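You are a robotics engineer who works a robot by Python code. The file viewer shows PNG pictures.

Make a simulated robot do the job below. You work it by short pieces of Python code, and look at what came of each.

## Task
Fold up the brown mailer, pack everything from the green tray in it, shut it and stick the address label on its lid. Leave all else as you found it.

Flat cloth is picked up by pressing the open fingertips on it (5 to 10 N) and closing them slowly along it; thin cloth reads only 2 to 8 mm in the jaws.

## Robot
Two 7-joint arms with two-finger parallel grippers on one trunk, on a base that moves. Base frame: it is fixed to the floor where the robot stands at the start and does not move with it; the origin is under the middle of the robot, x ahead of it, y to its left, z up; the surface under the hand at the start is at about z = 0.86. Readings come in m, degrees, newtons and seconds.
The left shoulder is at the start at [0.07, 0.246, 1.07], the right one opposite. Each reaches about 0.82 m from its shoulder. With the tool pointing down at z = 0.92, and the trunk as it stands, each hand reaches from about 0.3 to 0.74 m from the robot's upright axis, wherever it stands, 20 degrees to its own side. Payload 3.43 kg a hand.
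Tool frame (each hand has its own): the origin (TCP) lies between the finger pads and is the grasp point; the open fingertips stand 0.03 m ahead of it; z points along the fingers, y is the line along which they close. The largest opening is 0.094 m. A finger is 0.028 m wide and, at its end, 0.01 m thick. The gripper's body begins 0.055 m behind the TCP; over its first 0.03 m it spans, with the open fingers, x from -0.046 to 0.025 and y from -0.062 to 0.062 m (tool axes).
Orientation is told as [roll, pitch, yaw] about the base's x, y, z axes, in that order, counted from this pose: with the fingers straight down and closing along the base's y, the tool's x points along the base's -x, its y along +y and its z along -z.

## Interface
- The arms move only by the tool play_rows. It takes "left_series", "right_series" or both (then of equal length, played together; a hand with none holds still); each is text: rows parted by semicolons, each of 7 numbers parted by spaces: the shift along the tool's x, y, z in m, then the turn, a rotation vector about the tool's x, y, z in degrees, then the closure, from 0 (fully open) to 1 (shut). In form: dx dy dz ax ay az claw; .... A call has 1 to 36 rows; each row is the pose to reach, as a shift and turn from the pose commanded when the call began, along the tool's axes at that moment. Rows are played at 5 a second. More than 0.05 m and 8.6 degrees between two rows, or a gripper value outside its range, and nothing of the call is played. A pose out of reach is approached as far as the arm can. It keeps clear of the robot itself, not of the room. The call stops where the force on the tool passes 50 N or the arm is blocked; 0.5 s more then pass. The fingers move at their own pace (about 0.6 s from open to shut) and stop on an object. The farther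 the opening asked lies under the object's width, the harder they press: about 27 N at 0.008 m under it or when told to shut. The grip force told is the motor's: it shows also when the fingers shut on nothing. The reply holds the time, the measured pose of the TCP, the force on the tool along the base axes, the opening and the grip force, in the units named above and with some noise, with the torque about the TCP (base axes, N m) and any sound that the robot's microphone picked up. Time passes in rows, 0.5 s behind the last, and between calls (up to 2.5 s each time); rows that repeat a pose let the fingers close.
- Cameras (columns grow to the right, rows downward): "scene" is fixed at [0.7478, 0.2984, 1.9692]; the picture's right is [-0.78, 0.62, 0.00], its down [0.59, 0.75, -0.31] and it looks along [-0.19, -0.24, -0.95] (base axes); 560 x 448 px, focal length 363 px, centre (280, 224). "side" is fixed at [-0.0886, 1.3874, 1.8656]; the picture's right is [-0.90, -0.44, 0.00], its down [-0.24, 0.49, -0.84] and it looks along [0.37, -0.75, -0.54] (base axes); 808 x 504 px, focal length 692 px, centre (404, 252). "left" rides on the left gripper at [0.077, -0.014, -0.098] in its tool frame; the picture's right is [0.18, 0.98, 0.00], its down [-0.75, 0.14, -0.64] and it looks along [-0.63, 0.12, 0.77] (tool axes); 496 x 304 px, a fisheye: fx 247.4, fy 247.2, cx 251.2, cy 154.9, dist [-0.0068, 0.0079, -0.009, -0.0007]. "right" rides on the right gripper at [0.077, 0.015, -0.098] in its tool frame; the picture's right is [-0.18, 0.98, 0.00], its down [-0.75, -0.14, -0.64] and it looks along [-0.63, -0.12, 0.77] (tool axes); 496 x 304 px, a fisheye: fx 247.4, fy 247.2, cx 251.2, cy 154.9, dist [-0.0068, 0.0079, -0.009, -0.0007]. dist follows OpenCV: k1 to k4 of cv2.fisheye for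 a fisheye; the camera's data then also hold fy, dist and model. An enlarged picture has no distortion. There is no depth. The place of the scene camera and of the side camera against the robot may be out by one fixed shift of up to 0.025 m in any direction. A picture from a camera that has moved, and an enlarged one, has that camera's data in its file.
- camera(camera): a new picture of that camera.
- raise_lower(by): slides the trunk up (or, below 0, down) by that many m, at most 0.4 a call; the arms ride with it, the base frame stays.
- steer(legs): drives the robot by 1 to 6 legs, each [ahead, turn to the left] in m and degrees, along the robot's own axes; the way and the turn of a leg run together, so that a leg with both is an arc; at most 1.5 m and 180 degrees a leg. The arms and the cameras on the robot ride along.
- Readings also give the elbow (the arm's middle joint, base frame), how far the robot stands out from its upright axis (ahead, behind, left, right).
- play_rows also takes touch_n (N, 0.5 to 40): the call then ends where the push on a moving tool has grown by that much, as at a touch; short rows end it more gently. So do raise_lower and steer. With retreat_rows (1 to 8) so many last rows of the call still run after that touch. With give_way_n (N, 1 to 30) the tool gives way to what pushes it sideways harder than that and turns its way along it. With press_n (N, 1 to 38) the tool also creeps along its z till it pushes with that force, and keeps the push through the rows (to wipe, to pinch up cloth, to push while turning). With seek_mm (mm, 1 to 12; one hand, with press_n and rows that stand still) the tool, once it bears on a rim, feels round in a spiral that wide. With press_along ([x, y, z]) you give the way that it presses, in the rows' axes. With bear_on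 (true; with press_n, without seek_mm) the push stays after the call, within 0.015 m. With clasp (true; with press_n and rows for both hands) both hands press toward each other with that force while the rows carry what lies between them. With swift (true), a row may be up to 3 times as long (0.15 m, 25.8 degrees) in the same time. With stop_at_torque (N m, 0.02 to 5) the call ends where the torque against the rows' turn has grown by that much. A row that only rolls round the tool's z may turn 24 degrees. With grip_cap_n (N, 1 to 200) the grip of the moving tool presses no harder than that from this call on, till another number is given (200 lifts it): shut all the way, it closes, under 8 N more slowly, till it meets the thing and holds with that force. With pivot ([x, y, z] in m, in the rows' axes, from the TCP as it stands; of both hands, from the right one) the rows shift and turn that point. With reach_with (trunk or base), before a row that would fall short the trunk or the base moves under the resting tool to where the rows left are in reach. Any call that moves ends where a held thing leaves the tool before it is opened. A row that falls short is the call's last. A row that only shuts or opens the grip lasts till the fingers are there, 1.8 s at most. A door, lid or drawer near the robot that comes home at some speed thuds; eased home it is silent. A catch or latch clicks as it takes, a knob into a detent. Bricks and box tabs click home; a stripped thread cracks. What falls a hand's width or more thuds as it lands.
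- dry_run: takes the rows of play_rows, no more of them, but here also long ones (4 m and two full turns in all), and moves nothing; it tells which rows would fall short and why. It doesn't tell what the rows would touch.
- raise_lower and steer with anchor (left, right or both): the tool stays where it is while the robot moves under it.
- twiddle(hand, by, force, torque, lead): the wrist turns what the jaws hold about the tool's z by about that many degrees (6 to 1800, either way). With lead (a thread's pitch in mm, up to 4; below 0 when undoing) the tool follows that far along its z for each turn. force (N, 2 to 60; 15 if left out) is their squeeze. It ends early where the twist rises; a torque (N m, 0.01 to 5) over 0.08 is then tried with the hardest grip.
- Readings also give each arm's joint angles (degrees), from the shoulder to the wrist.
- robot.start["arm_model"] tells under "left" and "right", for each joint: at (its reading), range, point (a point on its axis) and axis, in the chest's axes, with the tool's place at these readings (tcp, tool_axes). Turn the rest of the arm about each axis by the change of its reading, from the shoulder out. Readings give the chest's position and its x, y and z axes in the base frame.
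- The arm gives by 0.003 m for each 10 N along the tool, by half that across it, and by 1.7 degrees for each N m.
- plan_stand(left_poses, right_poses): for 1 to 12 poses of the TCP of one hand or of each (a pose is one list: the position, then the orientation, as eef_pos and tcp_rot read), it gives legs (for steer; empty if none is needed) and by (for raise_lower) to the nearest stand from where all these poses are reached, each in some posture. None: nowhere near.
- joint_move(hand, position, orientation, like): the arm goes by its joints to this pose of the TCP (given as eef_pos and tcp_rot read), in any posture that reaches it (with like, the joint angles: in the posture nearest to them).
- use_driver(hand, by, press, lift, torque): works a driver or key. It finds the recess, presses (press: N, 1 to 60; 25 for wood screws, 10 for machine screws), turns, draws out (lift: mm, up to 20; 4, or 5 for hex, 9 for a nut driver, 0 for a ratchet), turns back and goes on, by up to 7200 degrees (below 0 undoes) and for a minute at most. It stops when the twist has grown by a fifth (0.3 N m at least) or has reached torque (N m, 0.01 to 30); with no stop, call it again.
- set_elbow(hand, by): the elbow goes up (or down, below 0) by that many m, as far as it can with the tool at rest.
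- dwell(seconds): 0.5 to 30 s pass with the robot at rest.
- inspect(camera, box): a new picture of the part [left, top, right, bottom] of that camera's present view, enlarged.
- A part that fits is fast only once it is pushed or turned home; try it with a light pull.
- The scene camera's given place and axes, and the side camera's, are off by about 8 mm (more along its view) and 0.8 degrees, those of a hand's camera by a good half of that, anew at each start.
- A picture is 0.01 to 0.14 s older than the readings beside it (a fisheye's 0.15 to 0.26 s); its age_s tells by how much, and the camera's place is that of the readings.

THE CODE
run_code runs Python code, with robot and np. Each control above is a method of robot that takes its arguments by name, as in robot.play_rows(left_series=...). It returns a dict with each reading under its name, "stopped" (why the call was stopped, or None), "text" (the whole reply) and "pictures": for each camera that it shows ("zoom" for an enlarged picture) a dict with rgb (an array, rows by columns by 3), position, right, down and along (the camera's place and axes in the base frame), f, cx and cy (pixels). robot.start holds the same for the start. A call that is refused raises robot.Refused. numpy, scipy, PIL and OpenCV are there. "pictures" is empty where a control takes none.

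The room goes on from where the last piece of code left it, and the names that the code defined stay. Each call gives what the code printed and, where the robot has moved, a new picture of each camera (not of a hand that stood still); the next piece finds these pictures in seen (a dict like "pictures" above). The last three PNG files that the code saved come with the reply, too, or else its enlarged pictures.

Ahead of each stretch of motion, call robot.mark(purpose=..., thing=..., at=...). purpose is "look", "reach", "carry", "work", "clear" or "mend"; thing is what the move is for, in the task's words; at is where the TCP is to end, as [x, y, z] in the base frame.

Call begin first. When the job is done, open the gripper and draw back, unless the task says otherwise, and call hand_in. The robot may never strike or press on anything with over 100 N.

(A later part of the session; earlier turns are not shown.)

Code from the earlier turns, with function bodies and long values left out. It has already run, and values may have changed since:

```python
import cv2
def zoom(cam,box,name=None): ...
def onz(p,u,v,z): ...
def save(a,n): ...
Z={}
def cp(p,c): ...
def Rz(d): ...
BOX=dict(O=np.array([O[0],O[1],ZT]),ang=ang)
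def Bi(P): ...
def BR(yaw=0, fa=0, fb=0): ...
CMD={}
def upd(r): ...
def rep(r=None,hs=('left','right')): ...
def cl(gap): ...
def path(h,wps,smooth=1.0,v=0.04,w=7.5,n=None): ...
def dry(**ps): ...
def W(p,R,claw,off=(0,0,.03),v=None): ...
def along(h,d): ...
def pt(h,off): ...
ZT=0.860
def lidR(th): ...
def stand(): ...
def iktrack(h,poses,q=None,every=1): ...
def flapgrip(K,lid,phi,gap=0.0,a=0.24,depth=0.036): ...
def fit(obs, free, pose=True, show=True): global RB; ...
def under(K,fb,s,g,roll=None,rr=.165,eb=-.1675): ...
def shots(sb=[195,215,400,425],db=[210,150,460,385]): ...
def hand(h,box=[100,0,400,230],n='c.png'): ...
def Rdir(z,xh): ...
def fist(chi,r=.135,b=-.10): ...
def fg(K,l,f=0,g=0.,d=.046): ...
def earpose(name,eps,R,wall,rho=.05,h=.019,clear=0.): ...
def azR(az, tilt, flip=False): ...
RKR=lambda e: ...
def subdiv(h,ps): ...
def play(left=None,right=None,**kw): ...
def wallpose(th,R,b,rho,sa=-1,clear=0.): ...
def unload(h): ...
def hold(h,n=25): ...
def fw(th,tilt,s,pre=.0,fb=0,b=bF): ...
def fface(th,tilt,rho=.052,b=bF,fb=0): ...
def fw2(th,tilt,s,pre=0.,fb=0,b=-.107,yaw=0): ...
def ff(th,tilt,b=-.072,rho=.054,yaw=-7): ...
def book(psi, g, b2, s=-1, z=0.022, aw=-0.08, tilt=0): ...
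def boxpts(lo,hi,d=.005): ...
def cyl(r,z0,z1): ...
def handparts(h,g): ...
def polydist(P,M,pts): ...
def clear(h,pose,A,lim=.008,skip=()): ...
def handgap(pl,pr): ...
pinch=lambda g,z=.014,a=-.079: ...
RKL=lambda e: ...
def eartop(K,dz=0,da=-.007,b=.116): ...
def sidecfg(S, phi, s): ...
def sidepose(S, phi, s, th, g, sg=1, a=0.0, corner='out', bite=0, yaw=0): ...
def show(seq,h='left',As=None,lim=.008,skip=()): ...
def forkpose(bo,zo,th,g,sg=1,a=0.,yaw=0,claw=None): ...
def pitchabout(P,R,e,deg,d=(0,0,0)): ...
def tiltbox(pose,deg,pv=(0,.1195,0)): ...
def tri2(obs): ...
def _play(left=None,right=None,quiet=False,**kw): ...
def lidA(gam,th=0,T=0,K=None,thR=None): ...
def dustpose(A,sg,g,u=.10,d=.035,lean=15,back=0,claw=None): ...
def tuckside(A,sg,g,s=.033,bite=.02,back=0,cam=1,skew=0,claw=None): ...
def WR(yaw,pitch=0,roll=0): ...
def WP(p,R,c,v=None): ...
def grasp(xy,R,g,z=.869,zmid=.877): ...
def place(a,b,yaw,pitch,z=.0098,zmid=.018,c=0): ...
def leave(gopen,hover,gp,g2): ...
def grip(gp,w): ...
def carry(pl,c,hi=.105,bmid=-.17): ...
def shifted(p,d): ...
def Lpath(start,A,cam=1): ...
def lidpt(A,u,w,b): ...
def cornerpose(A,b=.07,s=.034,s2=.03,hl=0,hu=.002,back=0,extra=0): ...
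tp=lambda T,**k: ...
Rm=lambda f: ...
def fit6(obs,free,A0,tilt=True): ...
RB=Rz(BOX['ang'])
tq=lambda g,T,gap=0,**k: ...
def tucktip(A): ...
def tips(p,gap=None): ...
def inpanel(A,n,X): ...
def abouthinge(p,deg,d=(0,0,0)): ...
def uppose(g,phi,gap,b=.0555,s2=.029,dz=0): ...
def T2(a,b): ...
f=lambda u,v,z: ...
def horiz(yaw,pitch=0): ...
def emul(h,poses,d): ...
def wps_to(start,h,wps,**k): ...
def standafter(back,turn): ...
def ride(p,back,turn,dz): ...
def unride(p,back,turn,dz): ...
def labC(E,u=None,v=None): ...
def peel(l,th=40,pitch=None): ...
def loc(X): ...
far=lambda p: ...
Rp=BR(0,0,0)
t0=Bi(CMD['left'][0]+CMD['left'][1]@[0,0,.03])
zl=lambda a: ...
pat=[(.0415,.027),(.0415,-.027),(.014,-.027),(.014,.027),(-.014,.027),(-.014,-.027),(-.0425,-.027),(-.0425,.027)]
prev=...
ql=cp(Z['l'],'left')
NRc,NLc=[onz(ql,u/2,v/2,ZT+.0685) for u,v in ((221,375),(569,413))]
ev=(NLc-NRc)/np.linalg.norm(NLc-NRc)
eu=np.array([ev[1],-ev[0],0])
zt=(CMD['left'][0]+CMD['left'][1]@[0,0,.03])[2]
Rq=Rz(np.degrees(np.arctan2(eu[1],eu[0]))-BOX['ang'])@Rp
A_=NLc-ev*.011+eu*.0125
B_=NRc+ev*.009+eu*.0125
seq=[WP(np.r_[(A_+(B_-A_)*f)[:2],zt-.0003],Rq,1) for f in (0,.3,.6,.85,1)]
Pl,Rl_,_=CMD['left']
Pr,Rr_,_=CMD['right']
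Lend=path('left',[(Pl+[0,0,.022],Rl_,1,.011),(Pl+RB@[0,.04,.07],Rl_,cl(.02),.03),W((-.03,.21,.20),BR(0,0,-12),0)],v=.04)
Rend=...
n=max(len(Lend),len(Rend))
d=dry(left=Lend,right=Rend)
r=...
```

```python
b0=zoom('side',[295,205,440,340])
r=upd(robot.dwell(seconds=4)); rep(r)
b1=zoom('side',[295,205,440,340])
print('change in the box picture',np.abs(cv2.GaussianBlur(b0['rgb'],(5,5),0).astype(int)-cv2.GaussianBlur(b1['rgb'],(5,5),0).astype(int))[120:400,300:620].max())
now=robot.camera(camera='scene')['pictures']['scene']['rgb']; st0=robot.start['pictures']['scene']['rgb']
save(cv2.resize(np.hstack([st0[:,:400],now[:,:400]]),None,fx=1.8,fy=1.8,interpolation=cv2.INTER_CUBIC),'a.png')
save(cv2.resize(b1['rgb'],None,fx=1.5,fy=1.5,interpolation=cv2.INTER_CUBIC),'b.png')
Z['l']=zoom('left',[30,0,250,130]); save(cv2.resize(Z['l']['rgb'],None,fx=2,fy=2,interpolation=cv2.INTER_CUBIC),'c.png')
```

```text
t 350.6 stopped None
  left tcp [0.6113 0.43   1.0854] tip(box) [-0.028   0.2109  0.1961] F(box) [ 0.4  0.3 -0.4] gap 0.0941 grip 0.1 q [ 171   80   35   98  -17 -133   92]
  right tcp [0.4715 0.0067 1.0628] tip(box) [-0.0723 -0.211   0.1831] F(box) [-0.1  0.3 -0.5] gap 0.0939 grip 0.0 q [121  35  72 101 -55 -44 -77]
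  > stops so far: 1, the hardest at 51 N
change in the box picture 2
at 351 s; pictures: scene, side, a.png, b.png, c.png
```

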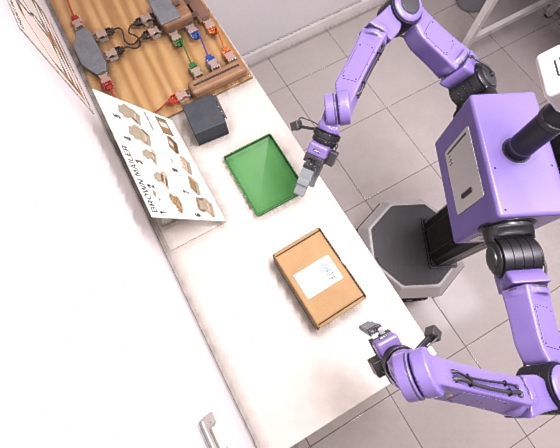

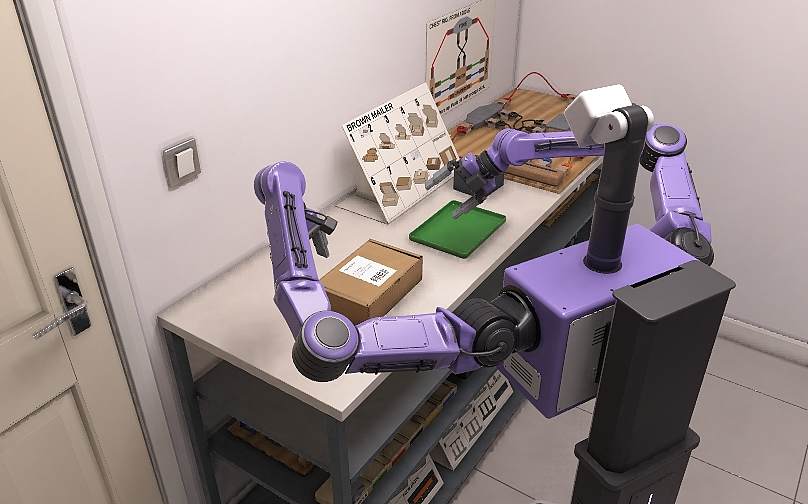

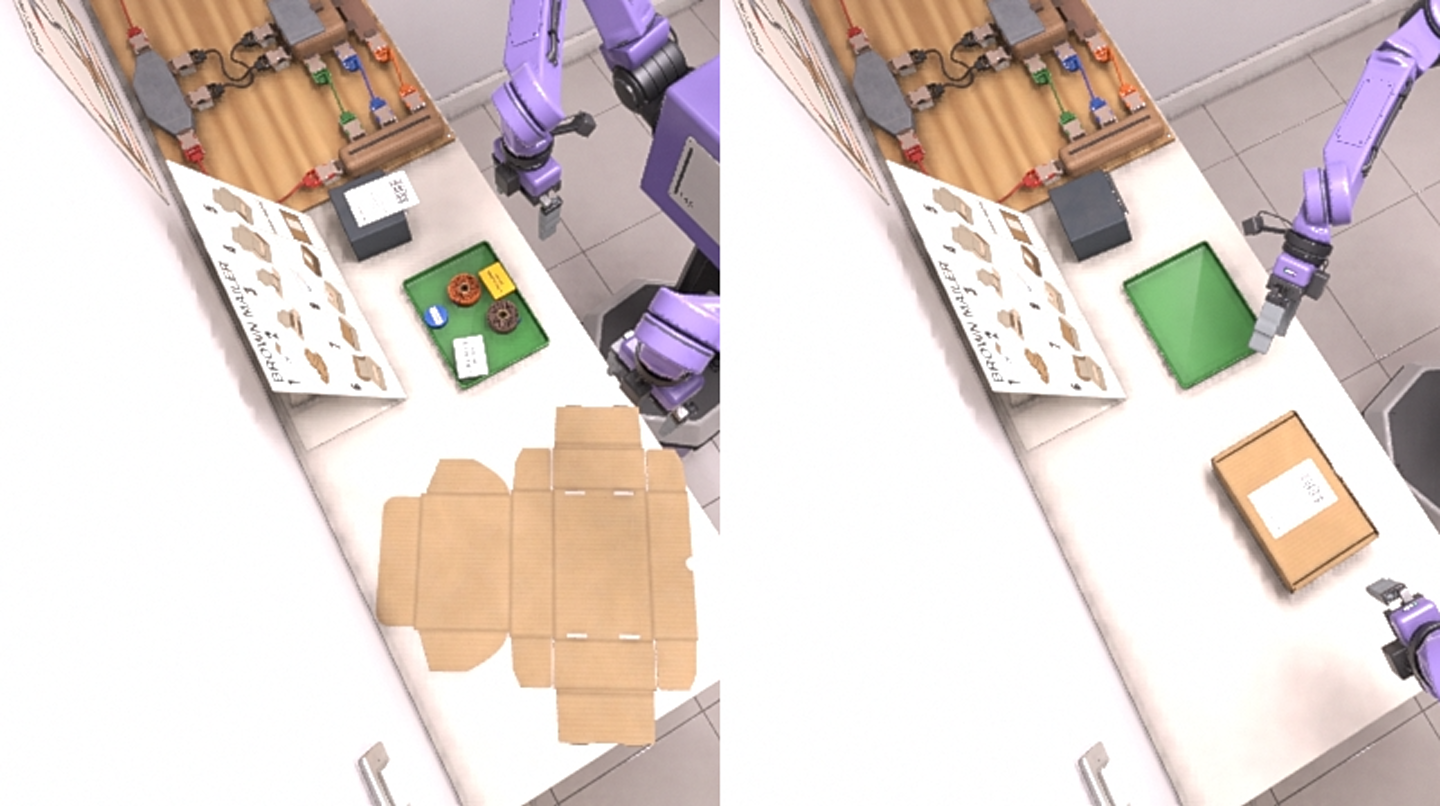

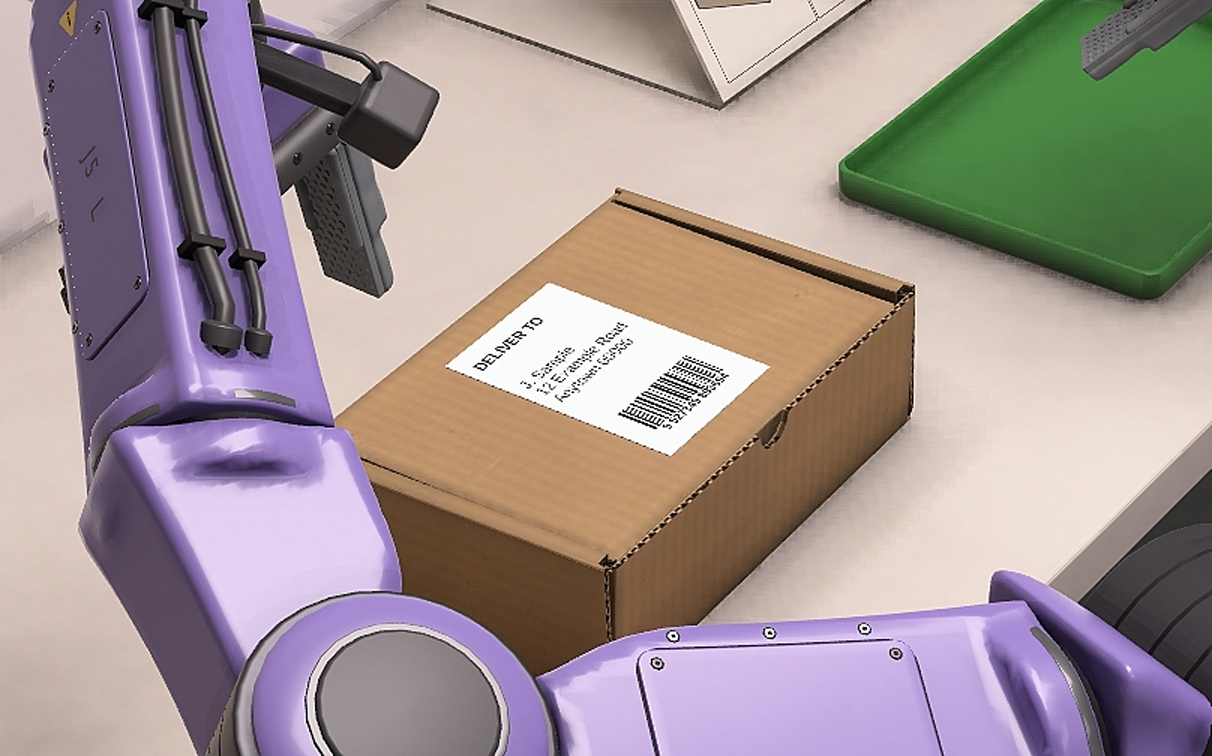

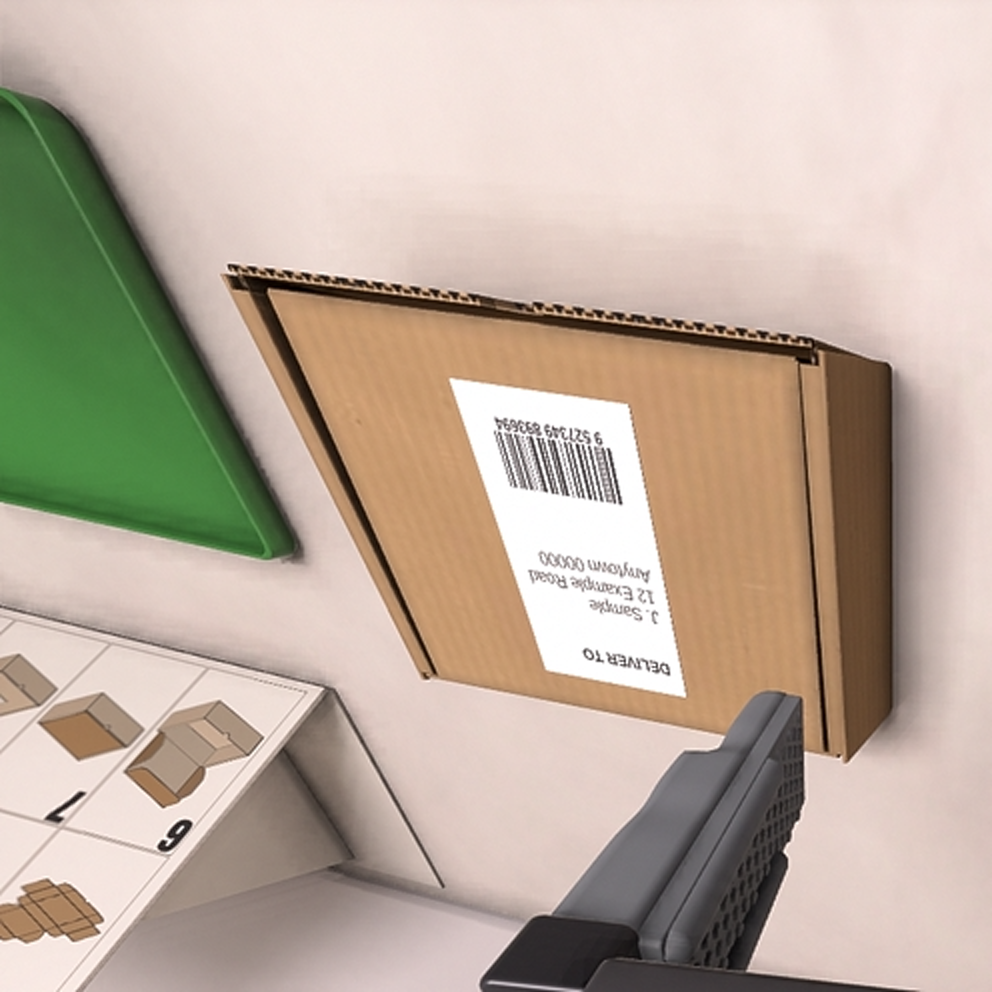

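Request:
hand_in()

```text
Handed in.
```

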